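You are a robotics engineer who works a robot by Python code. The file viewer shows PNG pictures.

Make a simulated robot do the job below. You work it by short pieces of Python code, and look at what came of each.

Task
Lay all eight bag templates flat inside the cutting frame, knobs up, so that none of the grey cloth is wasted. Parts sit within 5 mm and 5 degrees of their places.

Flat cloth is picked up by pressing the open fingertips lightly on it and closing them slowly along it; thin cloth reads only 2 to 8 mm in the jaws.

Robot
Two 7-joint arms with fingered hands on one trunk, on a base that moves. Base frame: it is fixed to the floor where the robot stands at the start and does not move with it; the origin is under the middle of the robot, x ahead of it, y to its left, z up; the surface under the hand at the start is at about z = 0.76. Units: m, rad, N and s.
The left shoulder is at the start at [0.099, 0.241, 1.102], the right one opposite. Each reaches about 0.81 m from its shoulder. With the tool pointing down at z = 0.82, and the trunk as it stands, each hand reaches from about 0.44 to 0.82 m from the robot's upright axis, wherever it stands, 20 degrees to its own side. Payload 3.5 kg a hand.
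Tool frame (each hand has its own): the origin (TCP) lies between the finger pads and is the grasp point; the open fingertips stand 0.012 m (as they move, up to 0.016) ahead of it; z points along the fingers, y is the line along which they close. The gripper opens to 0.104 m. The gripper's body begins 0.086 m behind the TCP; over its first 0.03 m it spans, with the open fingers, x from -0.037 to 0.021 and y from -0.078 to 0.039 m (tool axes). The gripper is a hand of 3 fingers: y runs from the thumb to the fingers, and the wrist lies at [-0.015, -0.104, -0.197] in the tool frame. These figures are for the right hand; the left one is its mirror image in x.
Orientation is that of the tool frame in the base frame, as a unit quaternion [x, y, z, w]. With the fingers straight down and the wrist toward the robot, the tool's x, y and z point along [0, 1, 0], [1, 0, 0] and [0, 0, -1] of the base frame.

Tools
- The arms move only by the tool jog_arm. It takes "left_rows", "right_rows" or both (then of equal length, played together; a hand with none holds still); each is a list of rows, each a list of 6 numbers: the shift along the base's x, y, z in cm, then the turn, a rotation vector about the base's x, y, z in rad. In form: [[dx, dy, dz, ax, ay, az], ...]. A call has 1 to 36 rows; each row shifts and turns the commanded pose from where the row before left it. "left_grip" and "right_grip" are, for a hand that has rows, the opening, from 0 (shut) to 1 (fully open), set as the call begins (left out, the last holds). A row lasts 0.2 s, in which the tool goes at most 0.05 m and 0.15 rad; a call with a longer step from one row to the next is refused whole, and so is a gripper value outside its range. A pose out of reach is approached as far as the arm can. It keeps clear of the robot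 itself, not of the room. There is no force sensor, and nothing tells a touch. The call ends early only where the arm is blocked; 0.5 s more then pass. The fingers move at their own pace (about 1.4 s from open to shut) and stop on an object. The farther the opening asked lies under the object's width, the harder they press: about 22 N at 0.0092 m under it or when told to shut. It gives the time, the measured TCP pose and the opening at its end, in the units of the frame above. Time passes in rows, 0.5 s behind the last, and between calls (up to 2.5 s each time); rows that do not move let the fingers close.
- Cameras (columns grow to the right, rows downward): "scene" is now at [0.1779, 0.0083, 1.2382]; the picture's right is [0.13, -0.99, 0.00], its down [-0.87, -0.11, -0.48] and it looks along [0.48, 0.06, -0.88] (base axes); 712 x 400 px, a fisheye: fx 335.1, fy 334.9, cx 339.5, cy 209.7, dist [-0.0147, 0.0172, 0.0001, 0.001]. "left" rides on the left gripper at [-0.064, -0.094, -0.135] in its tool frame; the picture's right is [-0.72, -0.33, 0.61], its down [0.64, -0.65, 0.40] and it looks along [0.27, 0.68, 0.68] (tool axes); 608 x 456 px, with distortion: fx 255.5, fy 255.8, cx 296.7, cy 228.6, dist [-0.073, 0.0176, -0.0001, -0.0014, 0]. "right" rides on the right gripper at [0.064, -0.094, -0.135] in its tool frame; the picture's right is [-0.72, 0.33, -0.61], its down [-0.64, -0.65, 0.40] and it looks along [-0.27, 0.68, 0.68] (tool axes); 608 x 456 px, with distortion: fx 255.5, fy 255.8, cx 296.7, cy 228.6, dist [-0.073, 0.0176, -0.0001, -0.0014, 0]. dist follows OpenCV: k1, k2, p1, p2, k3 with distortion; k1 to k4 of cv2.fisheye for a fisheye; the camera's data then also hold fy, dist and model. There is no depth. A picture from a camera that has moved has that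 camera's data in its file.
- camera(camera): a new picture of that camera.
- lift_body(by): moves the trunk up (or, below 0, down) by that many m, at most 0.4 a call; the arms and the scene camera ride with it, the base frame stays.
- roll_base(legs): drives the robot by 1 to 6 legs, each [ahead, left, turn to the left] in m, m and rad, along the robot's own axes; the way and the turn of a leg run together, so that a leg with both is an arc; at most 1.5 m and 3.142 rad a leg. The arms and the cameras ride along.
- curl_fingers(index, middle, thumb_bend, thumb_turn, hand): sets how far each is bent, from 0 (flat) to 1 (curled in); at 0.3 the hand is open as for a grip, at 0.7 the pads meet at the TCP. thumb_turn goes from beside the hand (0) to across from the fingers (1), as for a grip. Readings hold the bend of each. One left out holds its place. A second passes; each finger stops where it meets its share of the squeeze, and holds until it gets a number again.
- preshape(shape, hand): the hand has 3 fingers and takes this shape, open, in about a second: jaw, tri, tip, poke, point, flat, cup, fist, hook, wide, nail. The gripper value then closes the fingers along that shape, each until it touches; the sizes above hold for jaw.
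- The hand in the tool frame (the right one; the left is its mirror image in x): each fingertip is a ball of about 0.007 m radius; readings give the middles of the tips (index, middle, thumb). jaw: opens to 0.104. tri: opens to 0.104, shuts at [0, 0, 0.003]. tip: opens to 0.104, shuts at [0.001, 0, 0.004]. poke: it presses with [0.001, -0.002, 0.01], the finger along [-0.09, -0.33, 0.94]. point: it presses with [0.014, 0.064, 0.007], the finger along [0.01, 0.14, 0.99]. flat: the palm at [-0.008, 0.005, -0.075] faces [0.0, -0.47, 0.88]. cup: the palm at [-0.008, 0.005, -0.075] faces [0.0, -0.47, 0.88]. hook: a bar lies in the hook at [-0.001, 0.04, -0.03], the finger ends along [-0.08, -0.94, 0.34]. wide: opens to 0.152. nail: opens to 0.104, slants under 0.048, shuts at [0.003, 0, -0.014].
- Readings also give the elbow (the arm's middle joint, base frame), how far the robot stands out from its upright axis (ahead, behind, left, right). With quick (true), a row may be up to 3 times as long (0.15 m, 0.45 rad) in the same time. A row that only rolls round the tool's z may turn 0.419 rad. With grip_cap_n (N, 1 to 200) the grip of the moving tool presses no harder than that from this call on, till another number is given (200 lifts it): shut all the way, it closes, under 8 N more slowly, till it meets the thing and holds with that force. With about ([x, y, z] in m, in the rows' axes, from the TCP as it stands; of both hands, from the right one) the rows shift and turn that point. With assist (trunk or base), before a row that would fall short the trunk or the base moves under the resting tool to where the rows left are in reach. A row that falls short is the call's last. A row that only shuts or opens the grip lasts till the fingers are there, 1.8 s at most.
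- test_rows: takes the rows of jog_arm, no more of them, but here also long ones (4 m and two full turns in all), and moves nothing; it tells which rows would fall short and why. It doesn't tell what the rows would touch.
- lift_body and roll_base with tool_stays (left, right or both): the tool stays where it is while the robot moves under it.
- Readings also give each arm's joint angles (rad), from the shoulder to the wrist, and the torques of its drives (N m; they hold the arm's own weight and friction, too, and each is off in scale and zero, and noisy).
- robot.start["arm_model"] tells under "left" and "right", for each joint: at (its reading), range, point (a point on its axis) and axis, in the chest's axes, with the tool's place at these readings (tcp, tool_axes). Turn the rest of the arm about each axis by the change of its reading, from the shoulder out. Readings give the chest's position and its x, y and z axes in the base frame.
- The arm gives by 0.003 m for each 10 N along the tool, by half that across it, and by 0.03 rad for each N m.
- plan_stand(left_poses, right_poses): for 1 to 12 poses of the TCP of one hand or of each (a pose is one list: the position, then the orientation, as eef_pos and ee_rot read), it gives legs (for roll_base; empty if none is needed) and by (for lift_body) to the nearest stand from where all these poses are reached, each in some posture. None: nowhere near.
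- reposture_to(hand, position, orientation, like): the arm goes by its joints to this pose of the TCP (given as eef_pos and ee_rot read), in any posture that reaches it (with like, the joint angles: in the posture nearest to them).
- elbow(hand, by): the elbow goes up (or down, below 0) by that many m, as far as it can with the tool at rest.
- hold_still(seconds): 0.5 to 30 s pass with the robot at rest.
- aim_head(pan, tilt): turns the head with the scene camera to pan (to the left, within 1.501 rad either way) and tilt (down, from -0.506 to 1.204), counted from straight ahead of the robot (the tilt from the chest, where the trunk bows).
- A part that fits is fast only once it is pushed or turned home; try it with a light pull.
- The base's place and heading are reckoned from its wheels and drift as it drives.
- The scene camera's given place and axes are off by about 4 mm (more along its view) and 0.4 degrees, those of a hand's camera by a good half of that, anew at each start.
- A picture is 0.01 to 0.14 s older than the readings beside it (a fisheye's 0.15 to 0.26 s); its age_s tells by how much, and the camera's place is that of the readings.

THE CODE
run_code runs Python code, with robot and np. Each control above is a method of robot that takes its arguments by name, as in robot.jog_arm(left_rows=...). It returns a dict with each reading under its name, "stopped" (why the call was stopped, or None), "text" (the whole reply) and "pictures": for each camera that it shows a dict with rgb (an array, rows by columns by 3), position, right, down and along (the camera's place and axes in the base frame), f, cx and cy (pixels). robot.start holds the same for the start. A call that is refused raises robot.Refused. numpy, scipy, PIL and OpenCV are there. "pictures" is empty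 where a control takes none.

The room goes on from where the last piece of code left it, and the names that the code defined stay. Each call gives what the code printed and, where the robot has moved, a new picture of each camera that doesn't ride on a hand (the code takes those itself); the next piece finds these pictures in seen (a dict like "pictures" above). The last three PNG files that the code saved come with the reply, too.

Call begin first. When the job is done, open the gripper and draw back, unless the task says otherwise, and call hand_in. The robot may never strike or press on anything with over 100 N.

Request:
begin()

```text
The code runs in /workdir/runs/start0.
time: 0.0
left_eef_pos: [0.5007, 0.2046, 1.0067]
left_ee_rot: [0.707, 0.707, -0.001, 0.0]
left_grip_width: 0.1038
left_shape: jaw
left_bend: [0.3, 0.3, 0.3, 0.97]
left_fingertips: [[-0.006, 0.0576, 0.0029], [0.0112, 0.06, 0.0041], [0.0006, -0.0586, 0.0023]]
left_joint angles: [1.37, 0.703, -0.651, 2.201, 0.962, -2.011, 0.986]
left_joint torques: [9.63, 3.0, 5.22, 1.79, -0.28, 0.33, 0.11]
left_elbow: [0.3299, 0.4239, 1.0238]
right_eef_pos: [0.4811, -0.2542, 0.9768]
right_ee_rot: [0.707, 0.707, 0.0, 0.0]
right_grip_width: 0.1036
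right_shape: jaw
right_bend: [0.3, 0.3, 0.3, 0.97]
right_fingertips: [[0.0059, 0.0584, 0.0031], [-0.0106, 0.0584, 0.0047], [-0.0003, -0.0591, 0.0017]]
right_joint angles: [1.08, 0.78, -0.38, 2.309, 0.913, -2.007, 0.829]
right_joint torques: [7.58, 2.21, 5.28, 1.05, -0.32, 0.33, -0.02]
right_elbow: [0.2854, -0.4446, 0.9766]
trunk travel left (down, up): [-0.2, 0.554]
robot x, y, heading: [-0.0035, -0.0016, -0.0]
stands out: [0.577, 0.24, 0.497, 0.52]
chest position: [0.0795, 0.0002, 1.1067]
chest axes: [[0.9752, 0.0, -0.2213], [0.0, 1.0, 0.0], [0.2213, 0.0, 0.9752]]
head pan, tilt: [0.126, 1.07]
at 0 s; pictures: scene
```

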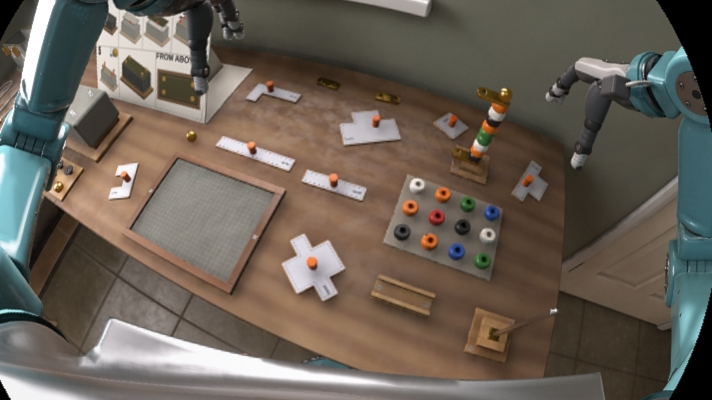

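```python
from PIL import Image
import cv2, json
print(robot.start.keys())
p=robot.start['pictures']['scene']
print({k:v for k,v in p.items() if k!='rgb'})
def save(p,name,s=2,box=None):
    im=Image.fromarray(p['rgb'] if isinstance(p,dict) else p)
    if box: im=im.crop(box)
    im=im.resize((int(im.width*s),int(im.height*s)),Image.BICUBIC); im.save(name)
save(p,'s0.png',2.5)
l=robot.camera(camera='left'); r=robot.camera(camera='right')
print(l.keys())
save(l['pictures']['left'],'l0.png',2);save(r['pictures']['right'],'r0.png',2)
print(robot.start['arm_model'])
```

```text
dict_keys(['stopped', 'text', 'time', 'left_eef_pos', 'left_ee_rot', 'left_grip_width', 'left_shape', 'left_bend', 'left_fingertips', 'left_joint angles', 'left_joint torques', 'left_elbow', 'right_eef_pos', 'right_ee_rot', 'right_grip_width', 'right_shape', 'right_bend', 'right_fingertips', 'right_joint angles', 'right_joint torques', 'right_elbow', 'trunk travel left (down, up)', 'robot x, y, heading', 'stands out', 'chest position', 'chest axes', 'head pan, tilt', 'pictures', 'arm_model'])
{'position': array([0.1779, 0.0083, 1.2382]), 'right': array([ 0.1255, -0.9921,  0.    ]), 'down': array([-0.8702, -0.1101, -0.4802]), 'along': array([ 0.4764,  0.0603, -0.8772]), 'f': 335.1, 'cx': 339.5, 'cy': 209.7, 'fy': 334.9, 'dist': array([-0.0147,  0.0172,  0.0001,  0.001 ]), 'model': 'fisheye', 'age_s': 0.224}
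dict_keys(['stopped', 'text', 'taken', 'pictures'])
{'left': {'at': [1.37026, 0.70354, -0.65083, 2.20086, 0.9622, -2.0101, 0.98559], 'range': [[-1.15192, 2.96706], [-0.40143, 2.56563], [-2.56563, 2.56563], [0.03491, 2.51327], [-2.86234, 2.86234], [-2.00713, 2.00713], [-3.00197, 3.00197]], 'point': [[0.02, 0.1735, 0.0], [0.02, 0.2405, 0.0], [0.0876, 0.2991, -0.0137], [0.261, 0.4224, -0.0257], [0.2873, 0.3624, 0.0412], [0.287, 0.2195, 0.1654], [0.329, 0.2195, 0.1299]], 'axis': [[0.0, -1.0, 0.0], [0.1992, 0.0, 0.98], [-0.7472, -0.647, 0.1519], [0.3837, -0.6066, -0.6962], [0.0019, 0.7545, -0.6563], [-0.5383, -0.5524, -0.6365], [-0.7636, 0.0, 0.6457]], 'slides': [False, False, False, False, False, False, False], 'tcp': [0.4325, 0.2044, -0.0038], 'tool_axes': [[0.0, 1.0, 0.0], [0.9752, 0.0, 0.2212], [0.2212, 0.0, -0.9752]]}, 'right': {'at': [1.08071, 0.77999, -0.38066, 2.3089, 0.91211, -2.00783, 0.82973], 'range': [[-1.15192, 2.96706], [-0.40143, 2.56563], [-2.56563, 2.56563], [0.03491, 2.51327], [-2.86234, 2.86234], [-2.00713, 2.00713], [-3.00197, 3.00197]], 'point': [[0.02, -0.1735, 0.0], [0.02, -0.2405, 0.0], [0.0768, -0.3042, -0.0303], [0.2283, -0.445, -0.0809], [0.261, -0.3953, -0.0086], [0.2746, -0.2688, 0.1315], [0.3166, -0.2688, 0.096]], 'axis': [[0.0, -1.0, 0.0], [-0.4708, 0.0, -0.8823], [0.6272, -0.7033, -0.3347], [-0.4012, -0.66, 0.6351], [0.0718, 0.6686, 0.7402], [0.4765, -0.6749, 0.5634], [0.7635, -0.0001, -0.6459]], 'slides': [False, False, False, False, False, False, False], 'tcp': [0.42, -0.2537, -0.0378], 'tool_axes': [[0.0, 1.0, -0.0001], [0.9753, 0.0001, 0.221], [0.221, -0.0001, -0.9753]]}}
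at 0 s; pictures: s0.png, l0.png, r0.png
```

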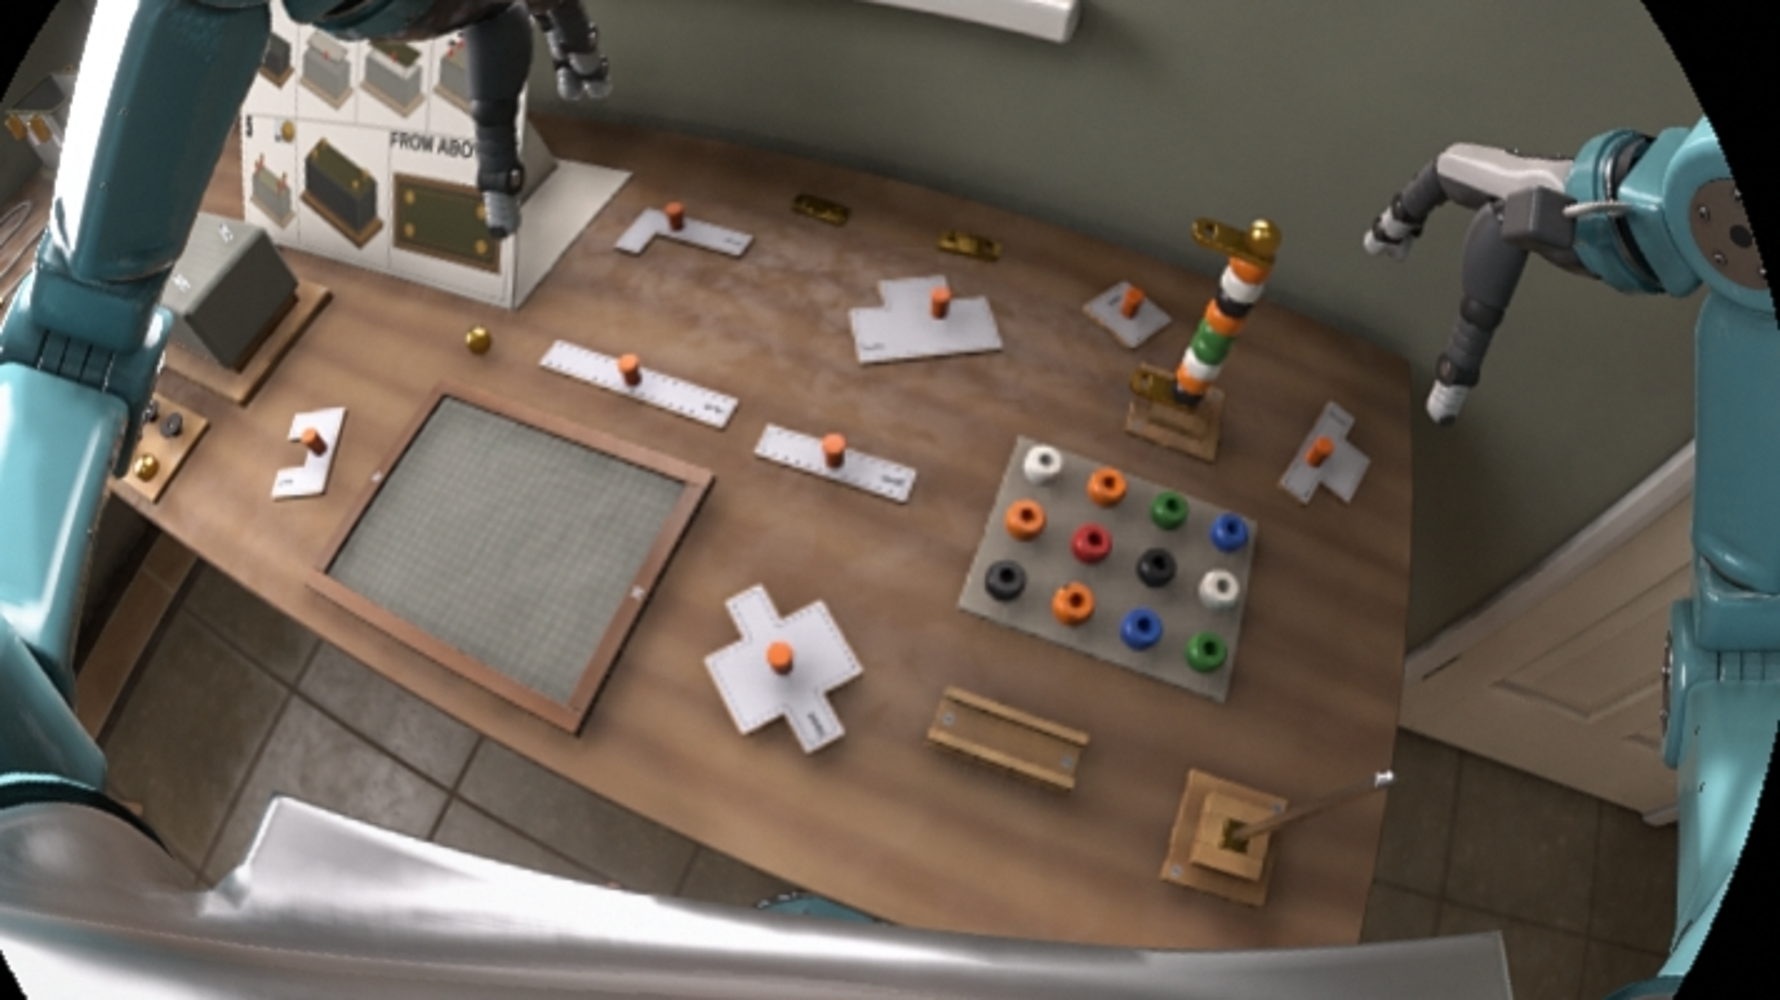

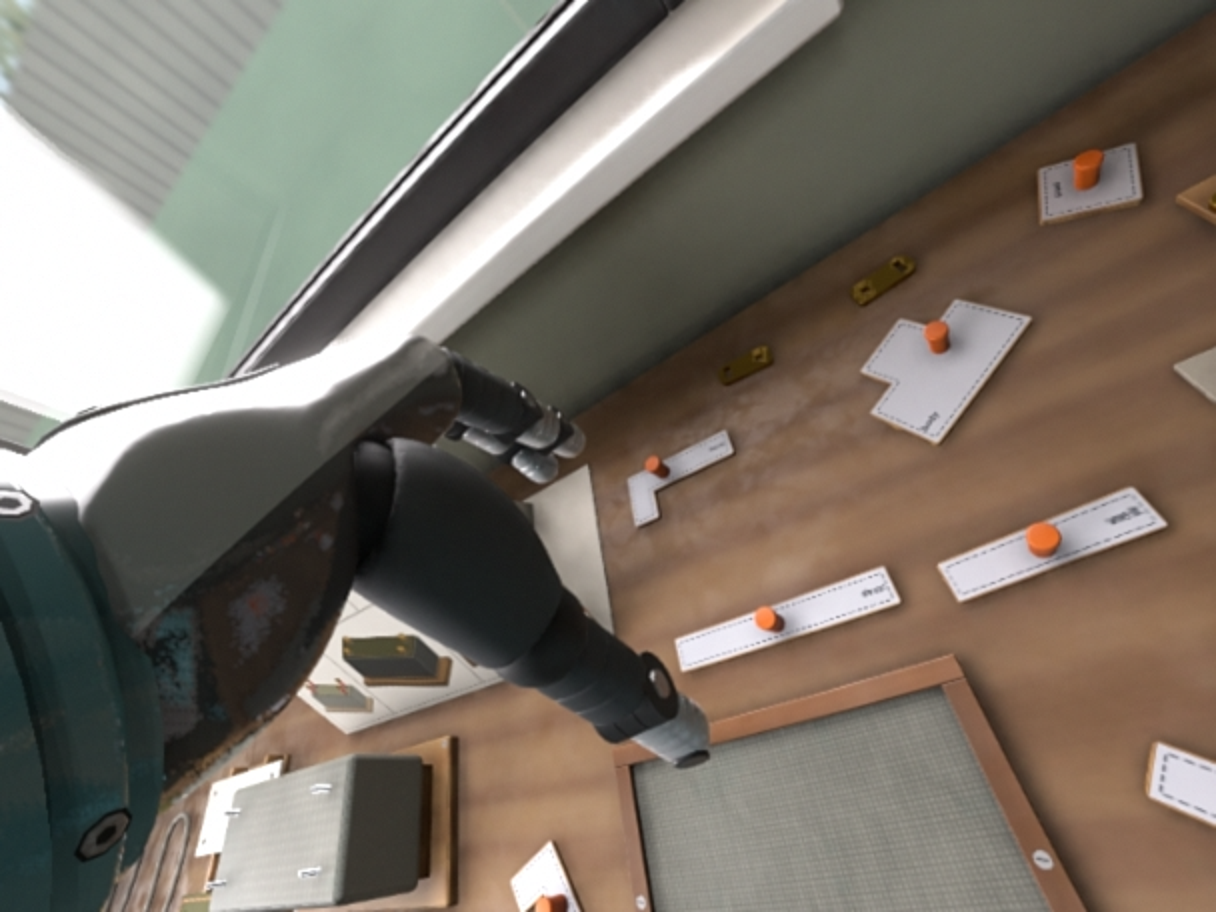

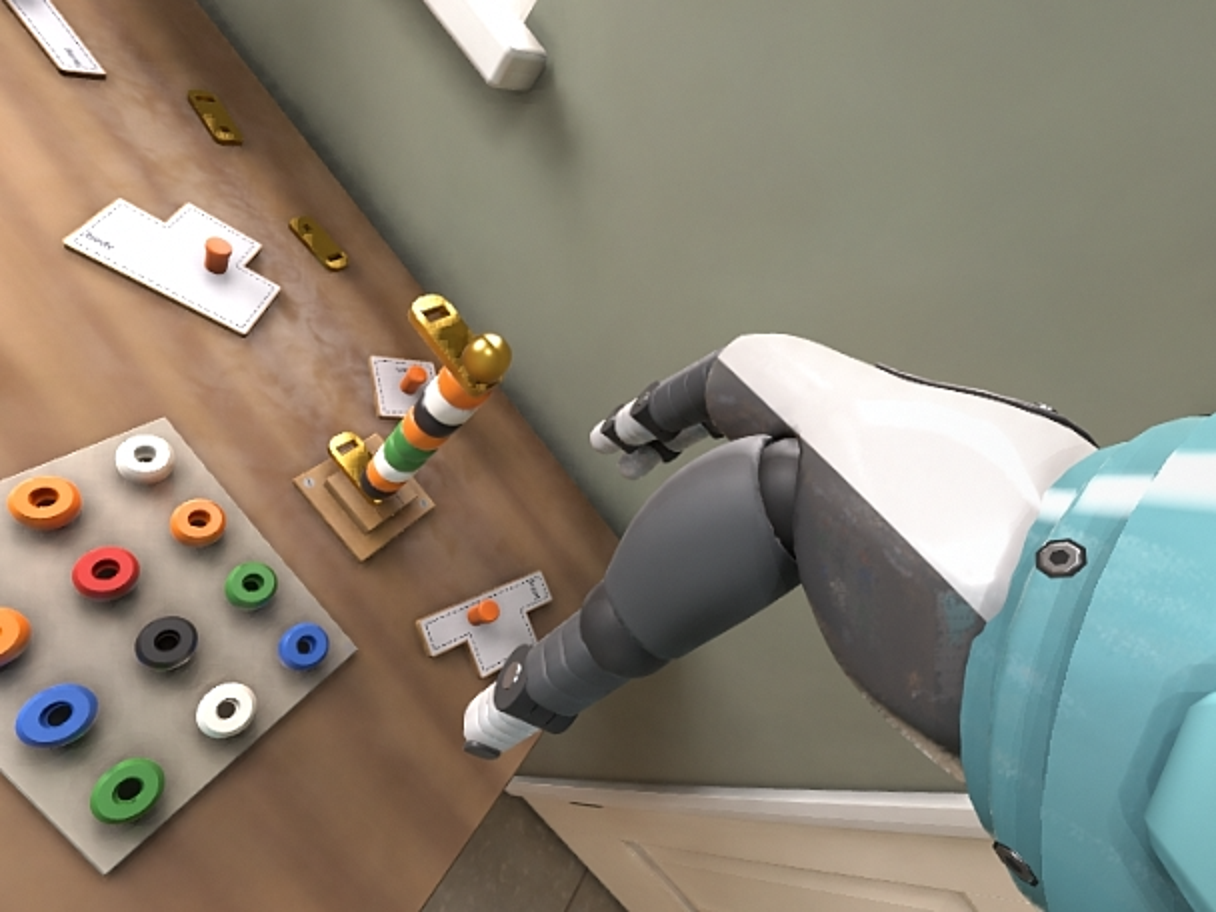

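```python
from scipy.spatial.transform import Rotation as Rot
from PIL import ImageDraw
def proj(p,P):
    P=np.asarray(P,float); sh=P.shape[:-1]; d=P.reshape(-1,3)-p['position']
    x=d@p['right'];y=d@p['down'];z=d@p['along']
    k=p['dist']
    if p.get('model')=='fisheye':
        r=np.hypot(x,y)+1e-12; th=np.arctan2(r,z); td=th*(1+k[0]*th**2+k[1]*th**4+k[2]*th**6+k[3]*th**8)
        u=td*x/r; v=td*y/r
    else:
        zz=np.where(z>1e-3,z,np.nan); a=x/zz;b=y/zz;r2=a*a+b*b
        r2=np.where(r2<4.5,r2,np.nan)
        rad=1+k[0]*r2+k[1]*r2**2+k[4]*r2**3
        u=a*rad+2*k[2]*a*b+k[3]*(r2+2*a*a); v=b*rad+k[2]*(r2+2*b*b)+2*k[3]*a*b
    return np.stack([p['f']*u+p['cx'],p['fy']*v+p['cy']],-1).reshape(sh+(2,))
def ray(p,uv):
    uv=np.asarray(uv,float).reshape(-1,1,2)
    K=np.array([[p['f'],0,p['cx']],[0,p['fy'],p['cy']],[0,0,1]])
    if p.get('model')=='fisheye':
        a=(uv[:,0,0]-p['cx'])/p['f'];b=(uv[:,0,1]-p['cy'])/p['fy'];td=np.hypot(a,b)+1e-12;th=td.copy();k=p['dist']
        for i in range(30): th=td/(1+k[0]*th**2+k[1]*th**4+k[2]*th**6+k[3]*th**8)
        x=np.sin(th)*a/td;y=np.sin(th)*b/td;z=np.cos(th)
    else:
        n=cv2.undistortPointsIter(uv,K,np.array(p['dist']),None,None,(3,100,1e-9))[:,0];x,y=n.T;z=np.ones_like(x)
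    d=x[:,None]*p['right']+y[:,None]*p['down']+z[:,None]*p['along']
    return d/np.linalg.norm(d,axis=1)[:,None]
def hit(p,uv,z):
    d=ray(p,uv);t=(z-p['position'][2])/d[:,2];return p['position']+d*t[:,None]
def ortho(p,x0,x1,y0,y1,z,res=0.001):
    # picture up=+x, left=+y
    xs=np.arange(x1,x0,-res);ys=np.arange(y1,y0,-res)
    X,Y=np.meshgrid(xs,ys,indexing='ij');P=np.stack([X,Y,np.full_like(X,z)],-1)
    uv=np.nan_to_num(proj(p,P),nan=-10).astype(np.float32)
    return cv2.remap(p['rgb'],uv[...,0],uv[...,1],cv2.INTER_CUBIC)
def grid(im,x1,y1,res,step=0.05):
    im=Image.fromarray(im);d=ImageDraw.Draw(im,'RGBA')
    for x in np.arange(np.floor(x1/step)*step,x1-im.height*res,-step):
        r=(x1-x)/res;d.line([(0,r),(im.width,r)],fill=(0,255,255,70));d.text((2,r),'%.2f'%x,fill=(255,255,0))
    for y in np.arange(np.floor(y1/step)*step,y1-im.width*res,-step):
        c=(y1-y)/res;d.line([(c,0),(c,im.height)],fill=(0,255,255,70));d.text((c,2),'%.2f'%y,fill=(255,255,0))
    return im
S0=p;L0=l['pictures']['left'];R0=r['pictures']['right']
for n,q in (('s',S0),('l',L0),('r',R0)):
    grid(ortho(q,0.1,0.85,-0.45,0.65,0.763,0.0007),0.85,0.65,0.0007).save(n+'o.png')
print({k:v for k,v in L0.items() if k!='rgb'})
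```

```text
{'position': array([0.4067, 0.14  , 1.1435]), 'right': array([-0.3258, -0.7193, -0.6136]), 'down': array([-0.652 ,  0.6409, -0.4052]), 'along': array([ 0.6847,  0.268 , -0.6778]), 'f': 255.5, 'cx': 296.7, 'cy': 228.6, 'fy': 255.8, 'dist': array([-0.073 ,  0.0176, -0.0001, -0.0014,  0.    ]), 'model': 'radial', 'age_s': 0.032}
at 0 s; pictures: so.png, lo.png, ro.png
```

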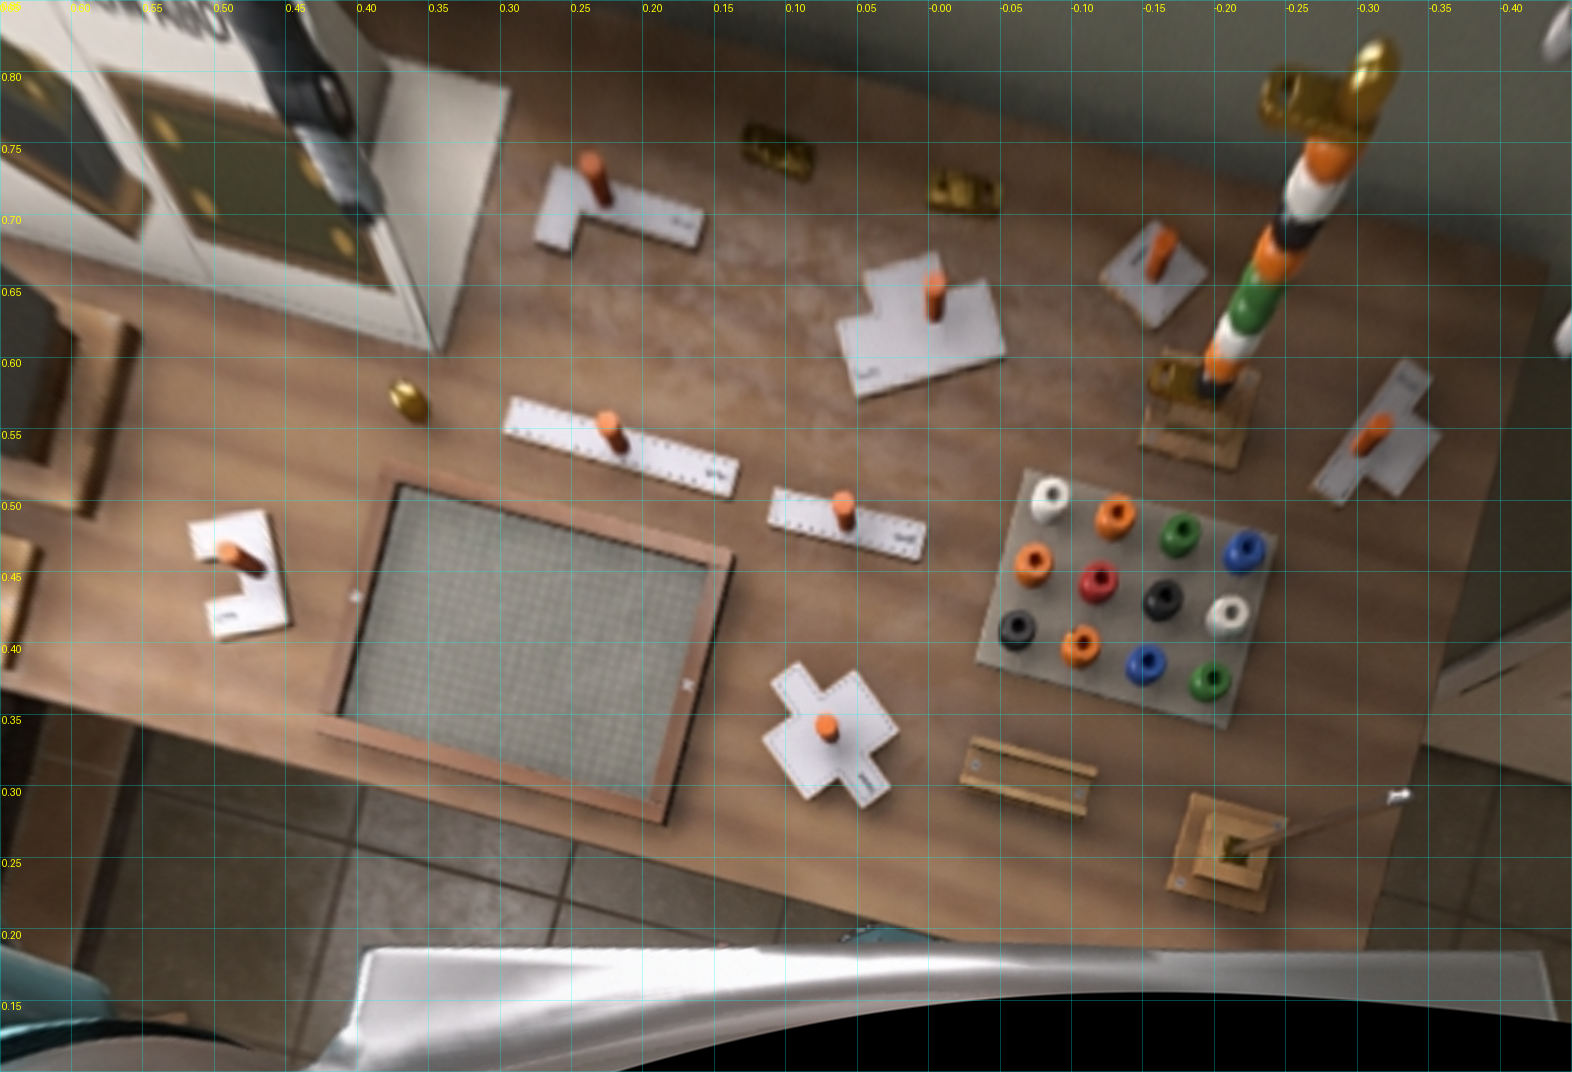

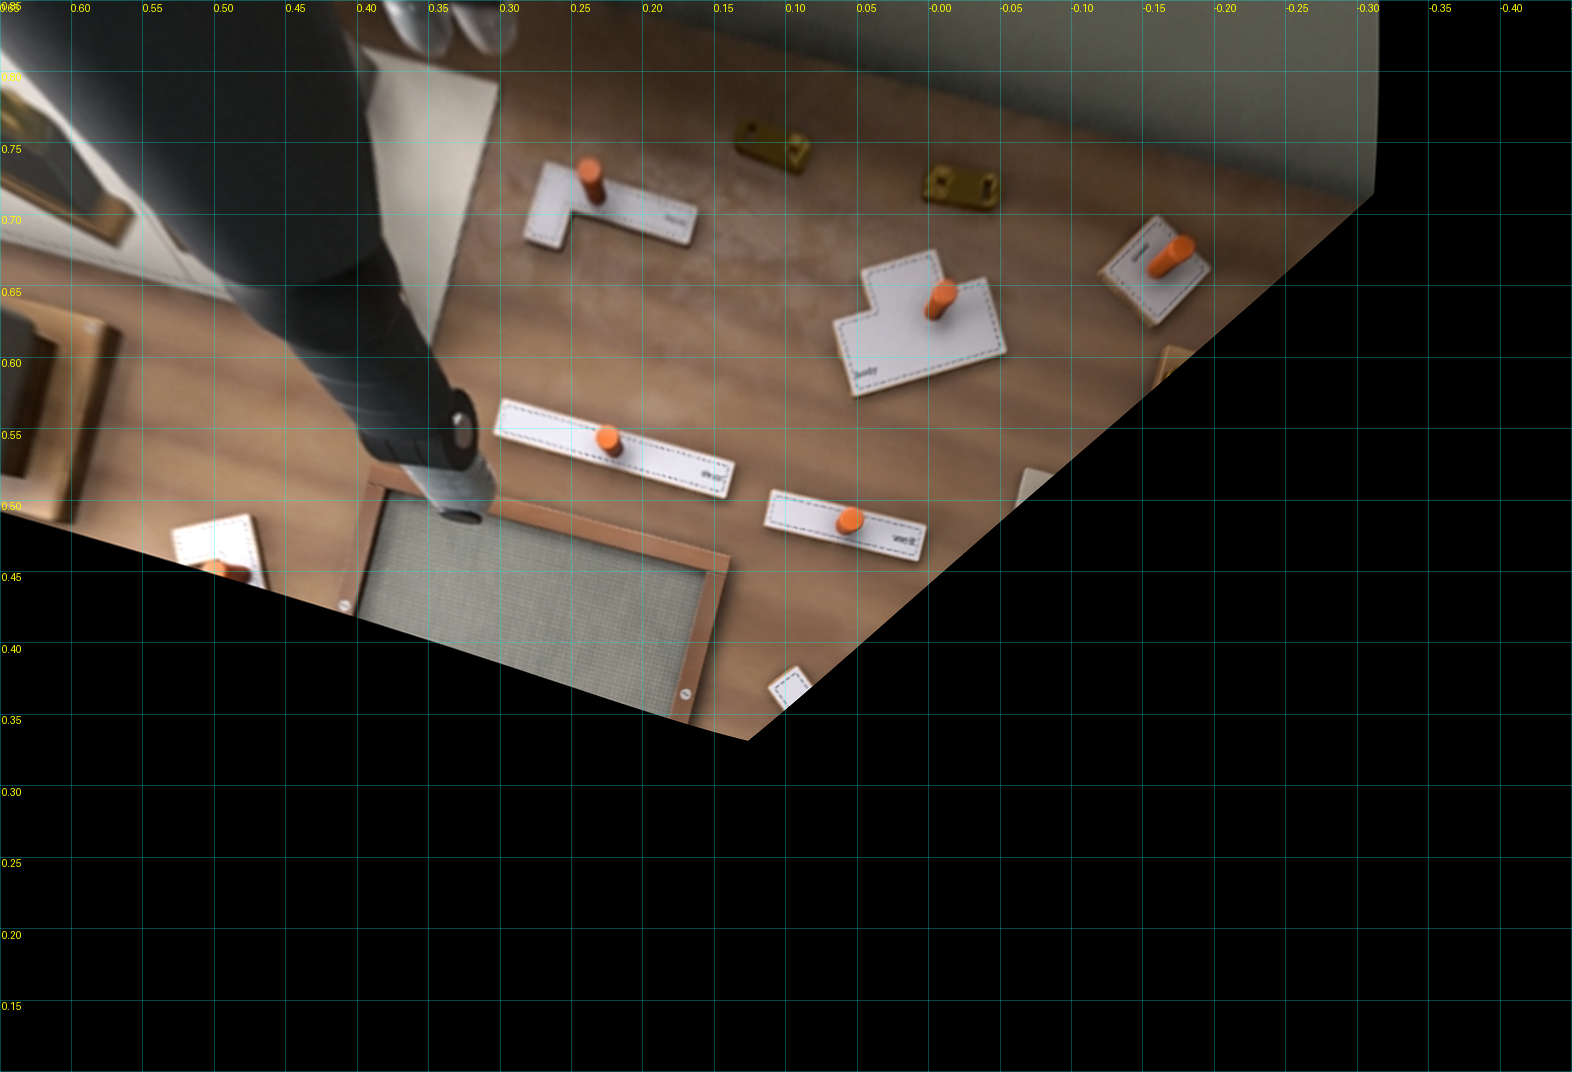

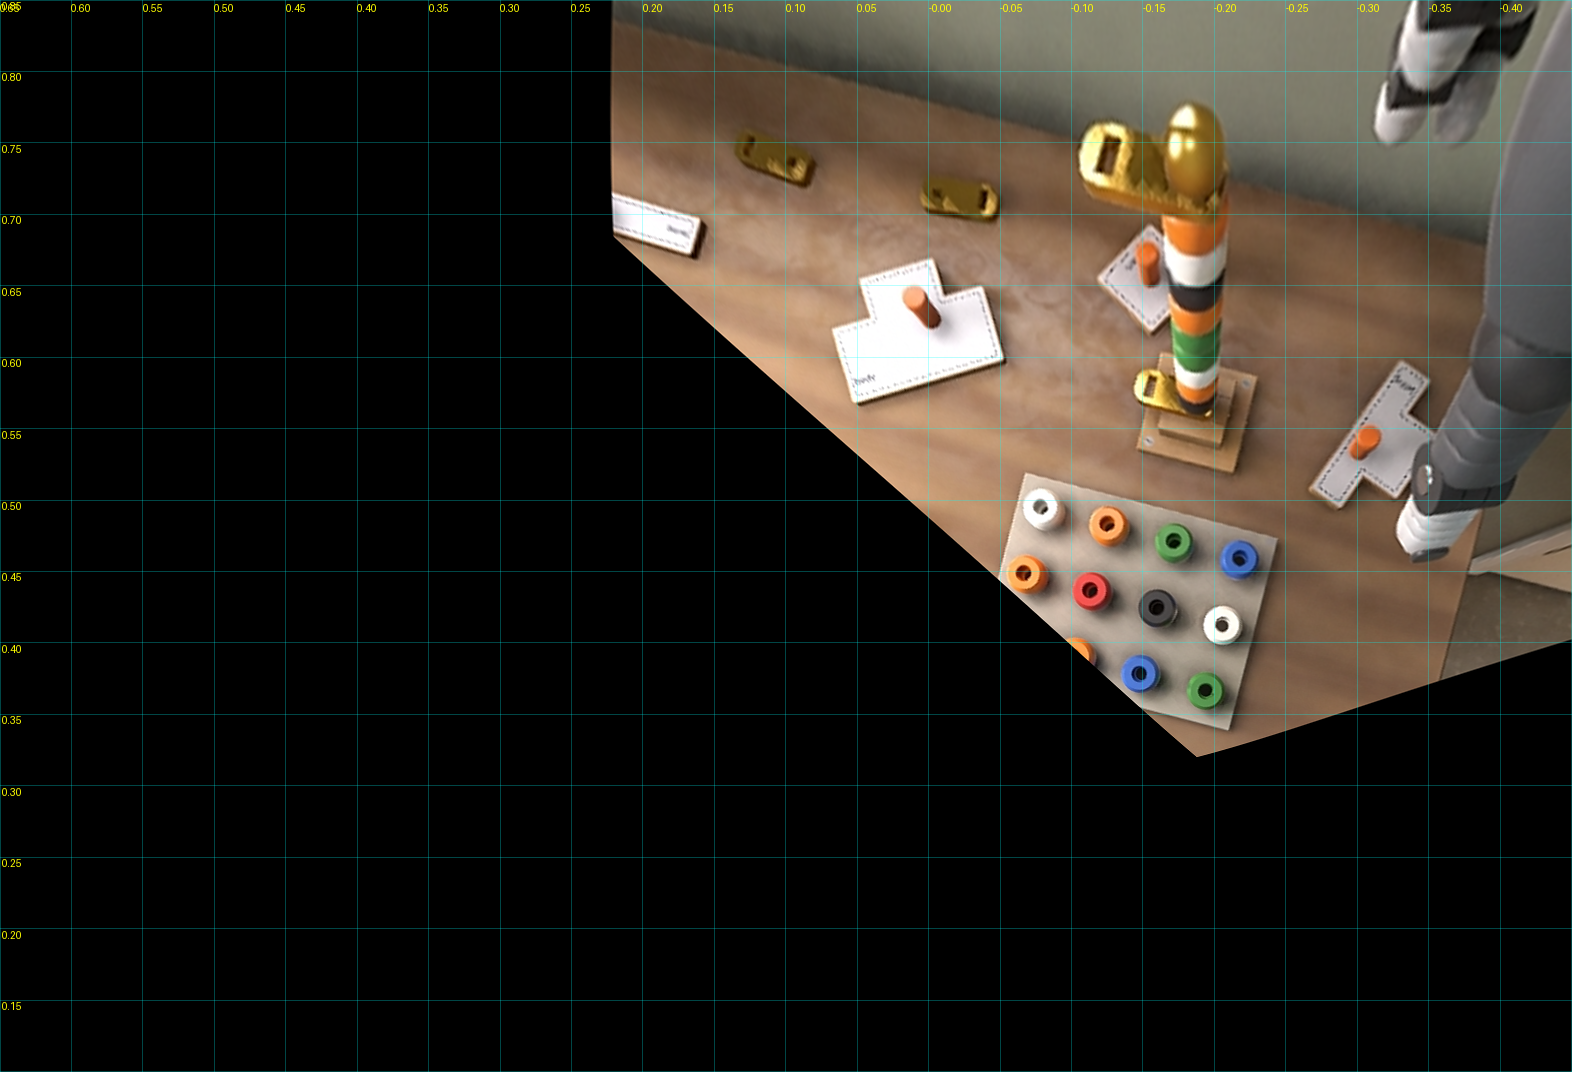

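```python
# cells (col to the right, row upward) as seen from above
SH={'strap':[(i,0) for i in range(6)],'welt':[(i,0) for i in range(4)],
'L':[(0,1),(1,1),(2,1),(3,1),(0,0)],
'body':[(i,j) for i in range(4) for j in range(2)]+[(1,2),(2,2)],
'sq':[(0,0),(0,1),(1,0),(1,1)],
'T':[(i,0) for i in range(4)]+[(1,1),(2,1)],
'U':[(0,0),(1,0),(2,0),(0,1),(2,1)],
'X':[(i,j) for i in range(3) for j in (1,2)]+[(1,0),(1,3)]}
def rots(c):
    out=[];seen_=set()
    for k in range(4):
        m=(min(a for a,b in c),min(b for a,b in c));n=tuple(sorted((a-m[0],b-m[1]) for a,b in c))
        if n not in seen_: seen_.add(n);out.append((k,n))
        c=[(-b,a) for a,b in c]
    return out
RS={n:rots(c) for n,c in SH.items()}
sols=[]
def solve(occ,left,pl):
    if not left: sols.append(dict(pl));return
    cell=next((a,b) for a in range(8) for b in range(6) if (a,b) not in occ)
    for n in left:
        for k,c in RS[n]:
            o=(cell[0]-c[0][0],cell[1]-c[0][1]);cc=[(a+o[0],b+o[1]) for a,b in c]
            if all(0<=a<8 and 0<=b<6 and (a,b) not in occ for a,b in cc):
                solve(occ|set(cc),[m for m in left if m!=n],pl+[(n,(k,cc))])
solve(set(),list(SH),[])
print(len(sols))
let={'strap':'s','welt':'w','L':'L','body':'B','sq':'q','T':'T','U':'U','X':'X'}
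for s in sols:
    g=[[' ']*8 for _ in range(6)]
    for n,(k,cc) in s.items():
        for a,b in cc:g[5-b][a]=let[n]
    print('\n'.join(' '.join(r_) for r_ in g),{n:v[0] for n,v in s.items()},'\n')
```

```text
2
w w w w B B B B
U U X X B B B B
U X X X X B B T
U U X X q q T T
L L L L q q T T
L s s s s s s T {'L': 0, 'U': 3, 'welt': 0, 'strap': 0, 'X': 1, 'sq': 0, 'body': 2, 'T': 1} 

T s s s s s s L
T T q q L L L L
T T q q X X U U
T B B X X X X U
B B B B X X U U
B B B B w w w w {'body': 0, 'T': 3, 'strap': 0, 'sq': 0, 'X': 1, 'welt': 0, 'L': 2, 'U': 1}
at 0 s; pictures: none, as the robot has not moved
```

```python
from scipy.optimize import least_squares
AM=robot.start['arm_model']
def fk(h,q,chest,full=False):
    m=AM[h];R=np.eye(3);t=np.zeros(3);pts=[];axs=[]
    for i in range(7):
        a=np.array(m['axis'][i]);a=a/np.linalg.norm(a);pt=np.array(m['point'][i])
        pts.append(R@pt+t);axs.append(R@a)
        Ri=cv2.Rodrigues(a*(q[i]-m['at'][i]))[0]
        t=t+R@(pt-Ri@pt);R=R@Ri
    cp,cR=chest
    P=cp+cR@(R@np.array(m['tcp'])+t);Rt=cR@R@np.array(m['tool_axes']).T
    if full: return P,Rt,np.array([cp+cR@x for x in pts]),np.array([cR@x for x in axs])
    return P,Rt
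def chest_of(s): return np.array(s['chest position']),np.array(s['chest axes']).T
ST=robot.start
print(fk('left',ST['left_joint angles'],chest_of(ST)))
RD=np.array([[0,1,0],[1,0,0],[0,0,-1.]]).T
def Rz(a): return Rot.from_euler('z',a,degrees=True).as_matrix()
def Rdown(yaw): return Rz(yaw)@RD
def ik(h,P,R,chest,q0,it=60,margin=0.03):
    q=np.array(q0,float);rg=np.array(AM[h]['range']);lo=rg[:,0]+margin;hi=rg[:,1]-margin
    q=np.clip(q,lo,hi)
    for k in range(it):
        p_,R_,pts,axs=fk(h,q,chest,True)
        e=np.r_[P-p_,0.3*Rot.from_matrix(R@R_.T).as_rotvec()]
        if np.linalg.norm(e)<5e-4: return q,np.linalg.norm(e)
        J=np.vstack([np.cross(axs,p_-pts).T,0.3*axs.T])
        free=np.ones(7,bool)
        for _ in range(3):
            Jf=J*free;dq=Jf.T@np.linalg.solve(Jf@Jf.T+1e-4*np.eye(6),e)
            bad=((q<=lo+1e-6)&(dq<0))|((q>=hi-1e-6)&(dq>0))
            if not bad.any():break
            free&=~bad
        dq*=min(1,0.4/(np.abs(dq).max()+1e-9))
        q=np.clip(q+dq,lo,hi)
    return q,np.linalg.norm(e)
def yawrange(h,P,chest,q0):
    best=None
    for y0 in (0,-30,30,-60,60):
        y0=y0
        q,e=ik(h,np.array(P),Rdown(y0),chest,q0)
        if e<1e-3: break
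    else: return None
    out=[]
    for sg in(-1,1):
        y=y0;qq=q
        while abs(y)<200:
            q2,e=ik(h,np.array(P),Rdown(y+sg*10),chest,qq)
            if e>1e-3:break
            y+=sg*10;qq=q2
        out.append(y)
    return out
import time;t0=time.time()
for dz in (0,0.1,0.2):
    c=chest_of(ST);c=(c[0]+[0,0,dz],c[1])
    print('dz',dz)
    for P in [(0.31,0.2),(0.36,0.39),(0.49,0.36),(0.44,0.17),(0.45,0.47),(0.71,0.23),(0.63,0),(0.34,0.07),(0.49,0.06),(0.66,-0.16)]:
        print(P,yawrange('left',P+(0.785,),c,ST['left_joint angles']),yawrange('right',P+(0.785,),c,ST['right_joint angles']))
print(time.time()-t0)
```

```text
(array([0.50030169, 0.20452319, 1.0071033 ]), array([[-2.54403147e-04,  9.99966307e-01, -7.28566156e-04],
       [ 9.99999920e-01,  2.54622107e-04,  3.08175361e-04],
       [ 3.08367607e-04, -7.28487697e-04, -9.99966292e-01]]))
dz 0
(0.31, 0.2) None [20, 150]
(0.36, 0.39) [-200, 10] None
(0.49, 0.36) [-200, 120] None
(0.44, 0.17) [-200, 80] [-10, 140]
(0.45, 0.47) [-180, 140] None
(0.71, 0.23) [-50, 70] None
(0.63, 0) [-90, 50] [-50, 90]
(0.34, 0.07) [10, 40] [-50, 200]
(0.49, 0.06) [-200, 90] [-70, 160]
(0.66, -0.16) None [-80, 80]
dz 0.1
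(0.31, 0.2) [-200, 100] [10, 140]
(0.36, 0.39) [-200, 120] None
(0.49, 0.36) [-190, 200] None
(0.44, 0.17) [-200, 90] [0, 120]
(0.45, 0.47) [-160, 160] None
(0.71, 0.23) [-30, 50] None
(0.63, 0) [-70, 40] [-40, 70]
(0.34, 0.07) [-200, 70] [-40, 200]
(0.49, 0.06) [-200, 80] [-60, 140]
(0.66, -0.16) None [-70, 70]
dz 0.2
(0.31, 0.2) [-200, 130] [10, 120]
(0.36, 0.39) [-200, 200] None
(0.49, 0.36) [-100, 150] None
(0.44, 0.17) [-200, 170] [10, 90]
(0.45, 0.47) [-80, 160] None
(0.71, 0.23) None None
(0.63, 0) [-40, 0] [0, 40]
(0.34, 0.07) [-200, 100] [-60, 160]
(0.49, 0.06) [-130, 100] [-40, 110]
(0.66, -0.16) None [-30, 30]
11.968454122543335
at 0 s; pictures: none, as the robot has not moved
```

```python
def upd(s):
    global ST
    ST=s
    if s.get('stopped'): print('STOPPED',s['stopped'])
    return s
s=upd(robot.lift_body(by=0.1));print(s['text'])
s=upd(robot.aim_head(pan=0.5,tilt=1.0));print(s['pictures'].keys())
```

```text
time: 1.8
left_eef_pos: [0.5016, 0.2046, 1.1054]
left_ee_rot: [0.707, 0.707, -0.001, -0.001]
left_grip_width: 0.1038
left_shape: jaw
left_bend: [0.3, 0.3, 0.3, 0.97]
left_fingertips: [[-0.006, 0.0576, 0.0029], [0.0112, 0.06, 0.0041], [0.0006, -0.0586, 0.0023]]
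left_joint angles: [1.234, 0.613, -0.599, 2.07, 0.841, -2.005, 0.846]
left_joint torques: [10.58, 3.3, 5.27, 2.72, -0.2, 0.34, 0.16]
left_elbow: [0.3041, 0.402, 1.1095]
right_eef_pos: [0.4807, -0.254, 1.0742]
right_ee_rot: [0.707, 0.707, -0.003, -0.001]
right_grip_width: 0.1036
right_shape: jaw
right_bend: [0.3, 0.3, 0.3, 0.97]
right_fingertips: [[0.0059, 0.0584, 0.0031], [-0.0106, 0.0584, 0.0047], [-0.0003, -0.0591, 0.0017]]
right_joint angles: [1.026, 0.747, -0.438, 2.176, 0.853, -1.944, 0.761]
right_joint torques: [8.43, 1.88, 6.16, 1.95, -0.26, 0.28, 0.02]
right_elbow: [0.2595, -0.436, 1.0815]
trunk travel left (down, up): [-0.3, 0.454]
robot x, y, heading: [-0.0035, -0.0016, -0.0]
stands out: [0.577, 0.24, 0.475, 0.512]
chest position: [0.0469, 0.0006, 1.2064]
chest axes: [[0.9918, 0.0, -0.1276], [0.0, 1.0, 0.0], [0.1276, 0.0, 0.9918]]
head pan, tilt: [0.126, 1.07]
dict_keys([])
at 3 s; pictures: scene
```

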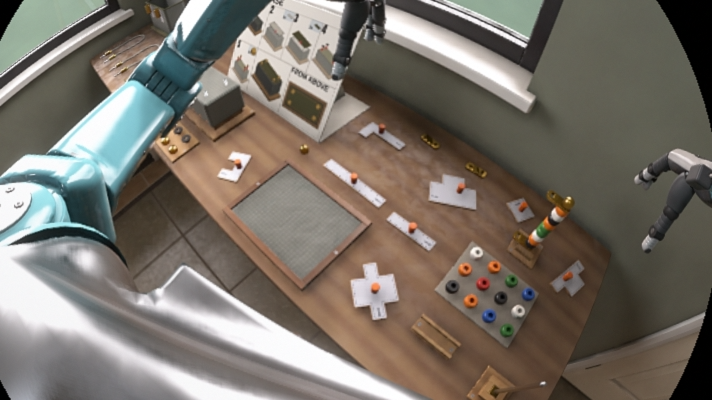

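```python
def pose(h,s=None):
    s=s or ST
    return np.array(s[h+'_eef_pos']),Rot.from_quat(s[h+'_ee_rot']).as_matrix()
def mkrows(P0,R0_,P,R,v=0.035,w=0.12,nmin=1):
    d=np.array(P)-P0;rv=Rot.from_matrix(R@R0_.T).as_rotvec()
    n=max(nmin,int(np.ceil(np.linalg.norm(d)/v)),int(np.ceil(np.linalg.norm(rv)/w)))
    return [list(map(float,np.r_[d/n*100,rv/n]))]*n
def yaw_of(R):
    y=R[:,1];return np.degrees(np.arctan2(y[1],y[0]))
def show(h):
    P,R=pose(h);print(h,np.round(P,4),'yaw %.1f'%yaw_of(R),'tilt %.2f'%np.degrees(np.arccos(-R[2,2])),'w',ST[h+'_grip_width'],'q',ST[h+'_joint angles'],'t',ST['time'])
def path(h,wps,v=0.035,w=0.12,test=False,pr=True,**kw):
    P0,R0_=pose(h);rows=[]
    for P,R in wps:
        rows+=mkrows(P0,R0_,P,R,v,w);P0=np.array(P);R0_=R
    if test:
        return robot.test_rows(**{h+'_rows':rows[:36]})['text']
    if 'grip' in kw: kw[h+'_grip']=kw.pop('grip')
    while rows:
        s=upd(robot.jog_arm(**{h+'_rows':rows[:36]},**kw));rows=rows[36:]
        if s.get('stopped'):break
    e=pose(h)[0]-P0;er=Rot.from_matrix(pose(h)[1]@R0_.T).magnitude()
    if pr: show(h);print('   err mm',np.round(e*1000,1),'deg %.2f'%np.degrees(er))
    return s
def go(h,P,R,**kw): return path(h,[(P,R)],**kw)
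PICS=[]
def snap(h,tag=''):
    p=robot.camera(camera=h)['pictures'][h];p['cam']=h;p['tag']=tag;p['id']=len(PICS)
    if h!='scene': p['tcp']=pose(h)
    p['base']=ST['robot x, y, heading']
    PICS.append(p);return p
def Rt(yaw,tilt): # tilt>0: fingers swing back toward the wrist side, camera looks more steeply down
    return Rz(yaw)@Rot.from_euler('y',tilt,degrees=True).as_matrix()@RD
print(Rt(0,30)[:,2])
print(go('left',[0.42,0.33,0.93],Rt(-15,20),test=True))
print(go('left',[0.42,0.33,0.93],Rt(-15,0),test=True))
```

```text
[-0.5        0.        -0.8660254]
every row is in reach
left fingertips at the last pose, as now bent (base frame): [[0.47, 0.31, 0.908], [0.475, 0.326, 0.906], [0.366, 0.344, 0.948]]
every row is in reach
left fingertips at the last pose, as now bent (base frame): [[0.475, 0.309, 0.927], [0.48, 0.325, 0.926], [0.363, 0.345, 0.928]]
at 3 s; pictures: scene
```

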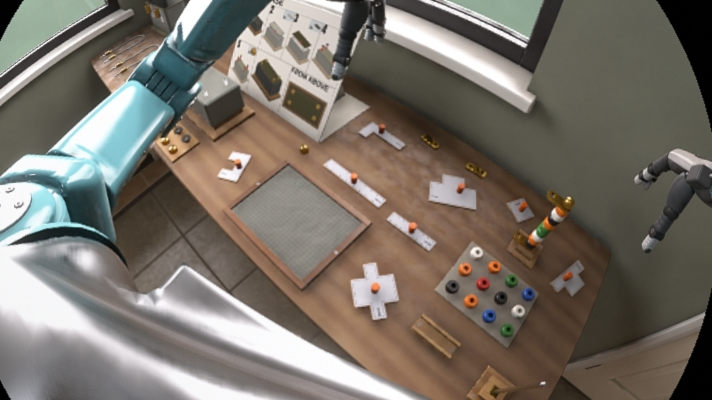

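```python
go('left',[0.42,0.33,0.93],Rt(-15,20));a=snap('left');save(a,'a.png',2)
go('left',[0.38,0.36,0.88],Rt(-15,25));a=snap('left');save(a,'b.png',2)
```

```text
left [0.4197 0.3299 0.932 ] yaw -15.0 tilt 20.00 w 0.1038 q [0.808, 1.171, -0.688, 2.047, 1.185, -1.47, 0.445] t 4.9
   err mm [-0.3 -0.1  2. ] deg 0.34
left [0.3813 0.3594 0.8794] yaw -14.9 tilt 24.82 w 0.1038 q [0.644, 1.283, -0.724, 2.053, 1.173, -1.33, 0.41] t 5.8
   err mm [ 1.3 -0.6 -0.6] deg 0.33
at 6 s; pictures: scene, a.png, b.png
```

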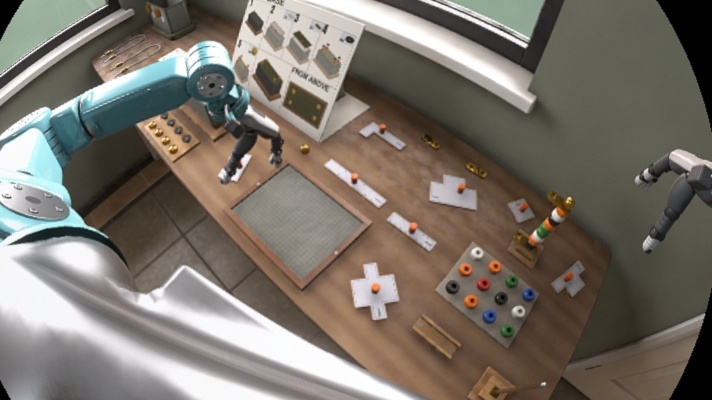

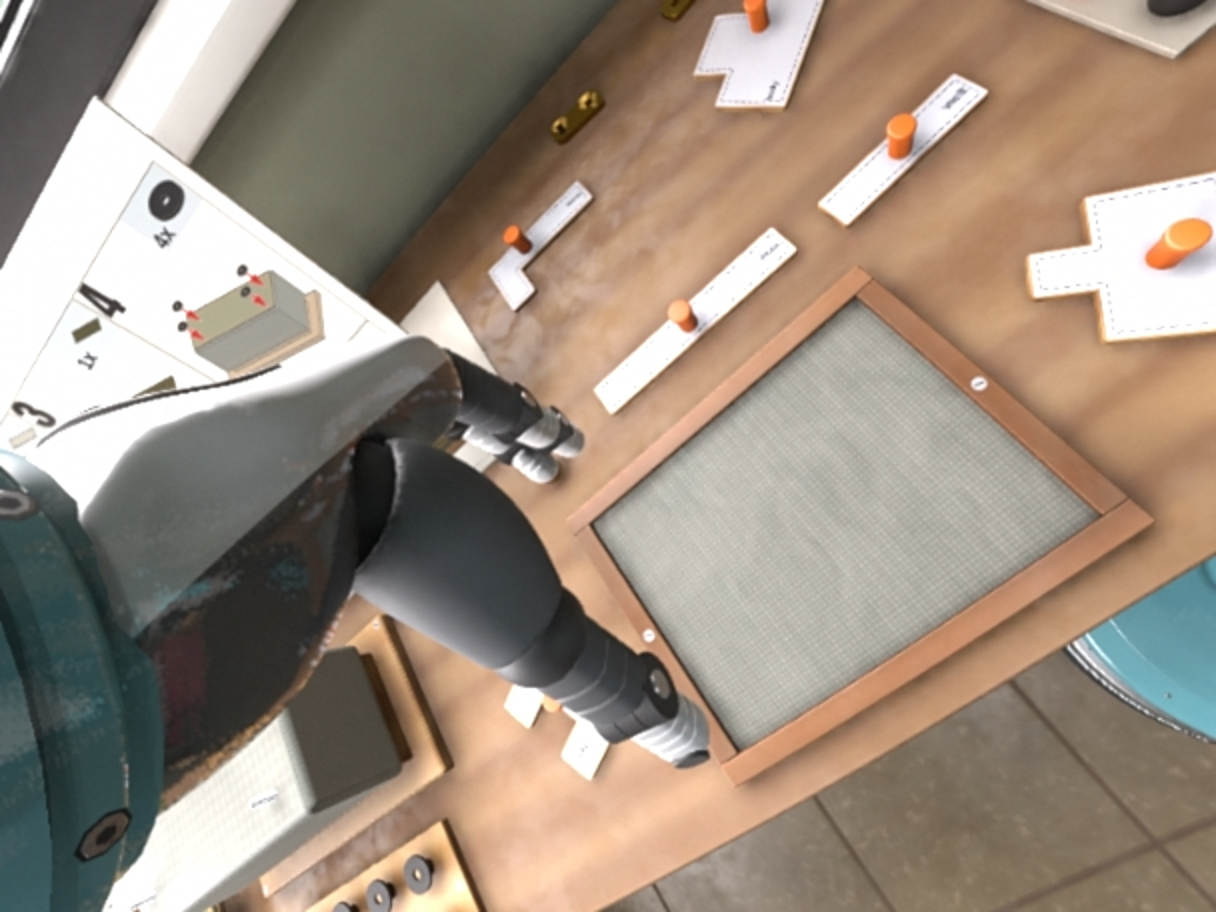

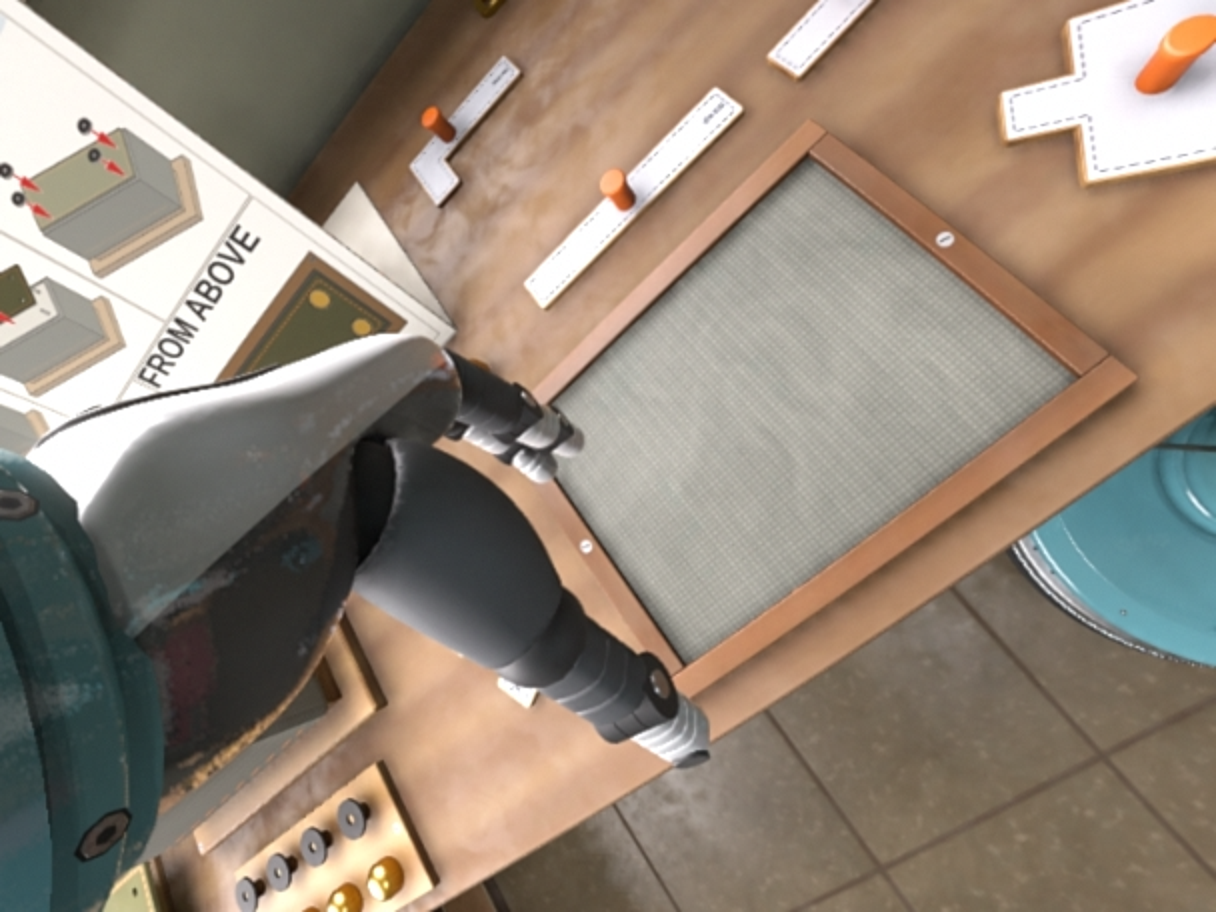

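```python
views=[([0.42,0.30,0.86],-15,0),([0.42,0.25,0.88],-60,5),([0.40,0.25,0.90],-100,5),([0.38,0.16,0.90],-40,15),([0.52,0.12,0.90],-10,15),([0.50,0.28,0.88],20,10),([0.44,0.40,0.90],45,15),([0.42,0.50,0.92],10,20)]
ims=[]
for P,y,t in views:
    tx=go('left',P,Rt(y,t),test=True)
    if not tx.startswith('every'): print(P,tx);continue
    go('left',P,Rt(y,t));a=snap('left');ims.append(a['rgb'])
def sheet(ims,name,nc=3,s=1):
    h,w=ims[0].shape[:2];nr=-(-len(ims)//nc);o=np.zeros((nr*h,nc*w,3),np.uint8)
    for i,m in enumerate(ims):o[i//nc*h:i//nc*h+h,i%nc*w:i%nc*w+w]=m
    save(o,name,s)
sheet(ims,'a.png')
```

```text
left [0.4193 0.2994 0.8617] yaw -15.0 tilt 0.23 w 0.1038 q [0.424, 1.281, -0.716, 2.215, 0.682, -0.902, 0.737] t 7.1
   err mm [-0.7 -0.6  1.7] deg 0.23
left [0.4196 0.2496 0.8787] yaw -60.3 tilt 5.31 w 0.1038 q [0.742, 1.117, -0.831, 2.018, 1.351, -1.061, -0.349] t 8.8
   err mm [-0.4 -0.4 -1.3] deg 0.45
left [0.3999 0.2501 0.8989] yaw -100.1 tilt 4.74 w 0.1038 q [0.867, 1.031, -0.838, 1.881, 1.686, -1.395, -1.087] t 10.4
   err mm [-0.1  0.1 -1.1] deg 0.33
left [0.381  0.1605 0.8989] yaw -39.6 tilt 15.07 w 0.1038 q [0.881, 0.831, -0.969, 2.251, 0.941, -1.503, 0.483] t 12.7
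   err mm [ 1.   0.5 -1.1] deg 0.40
left [0.5191 0.1222 0.9014] yaw -10.2 tilt 15.49 w 0.1038 q [1.059, 0.461, -0.965, 1.689, 0.756, -1.604, 0.745] t 14.1
   err mm [-0.9  2.2  1.4] deg 0.52
left [0.4998 0.2794 0.8795] yaw 19.9 tilt 9.67 w 0.1038 q [0.827, 0.841, -0.815, 1.918, 0.639, -1.564, 1.117] t 15.5
   err mm [-0.2 -0.6 -0.5] deg 0.38
left [0.4422 0.3988 0.8988] yaw 45.1 tilt 15.18 w 0.1038 q [0.66, 1.169, -0.621, 1.972, 0.859, -1.59, 1.374] t 16.8
   err mm [ 2.2 -1.2 -1.2] deg 0.36
left [0.4179 0.5002 0.9192] yaw 9.7 tilt 19.81 w 0.1038 q [0.555, 1.459, -0.543, 1.716, 1.342, -1.194, 0.401] t 18.4
   err mm [-2.1  0.2 -0.8] deg 0.41
at 18 s; pictures: scene, a.png
```

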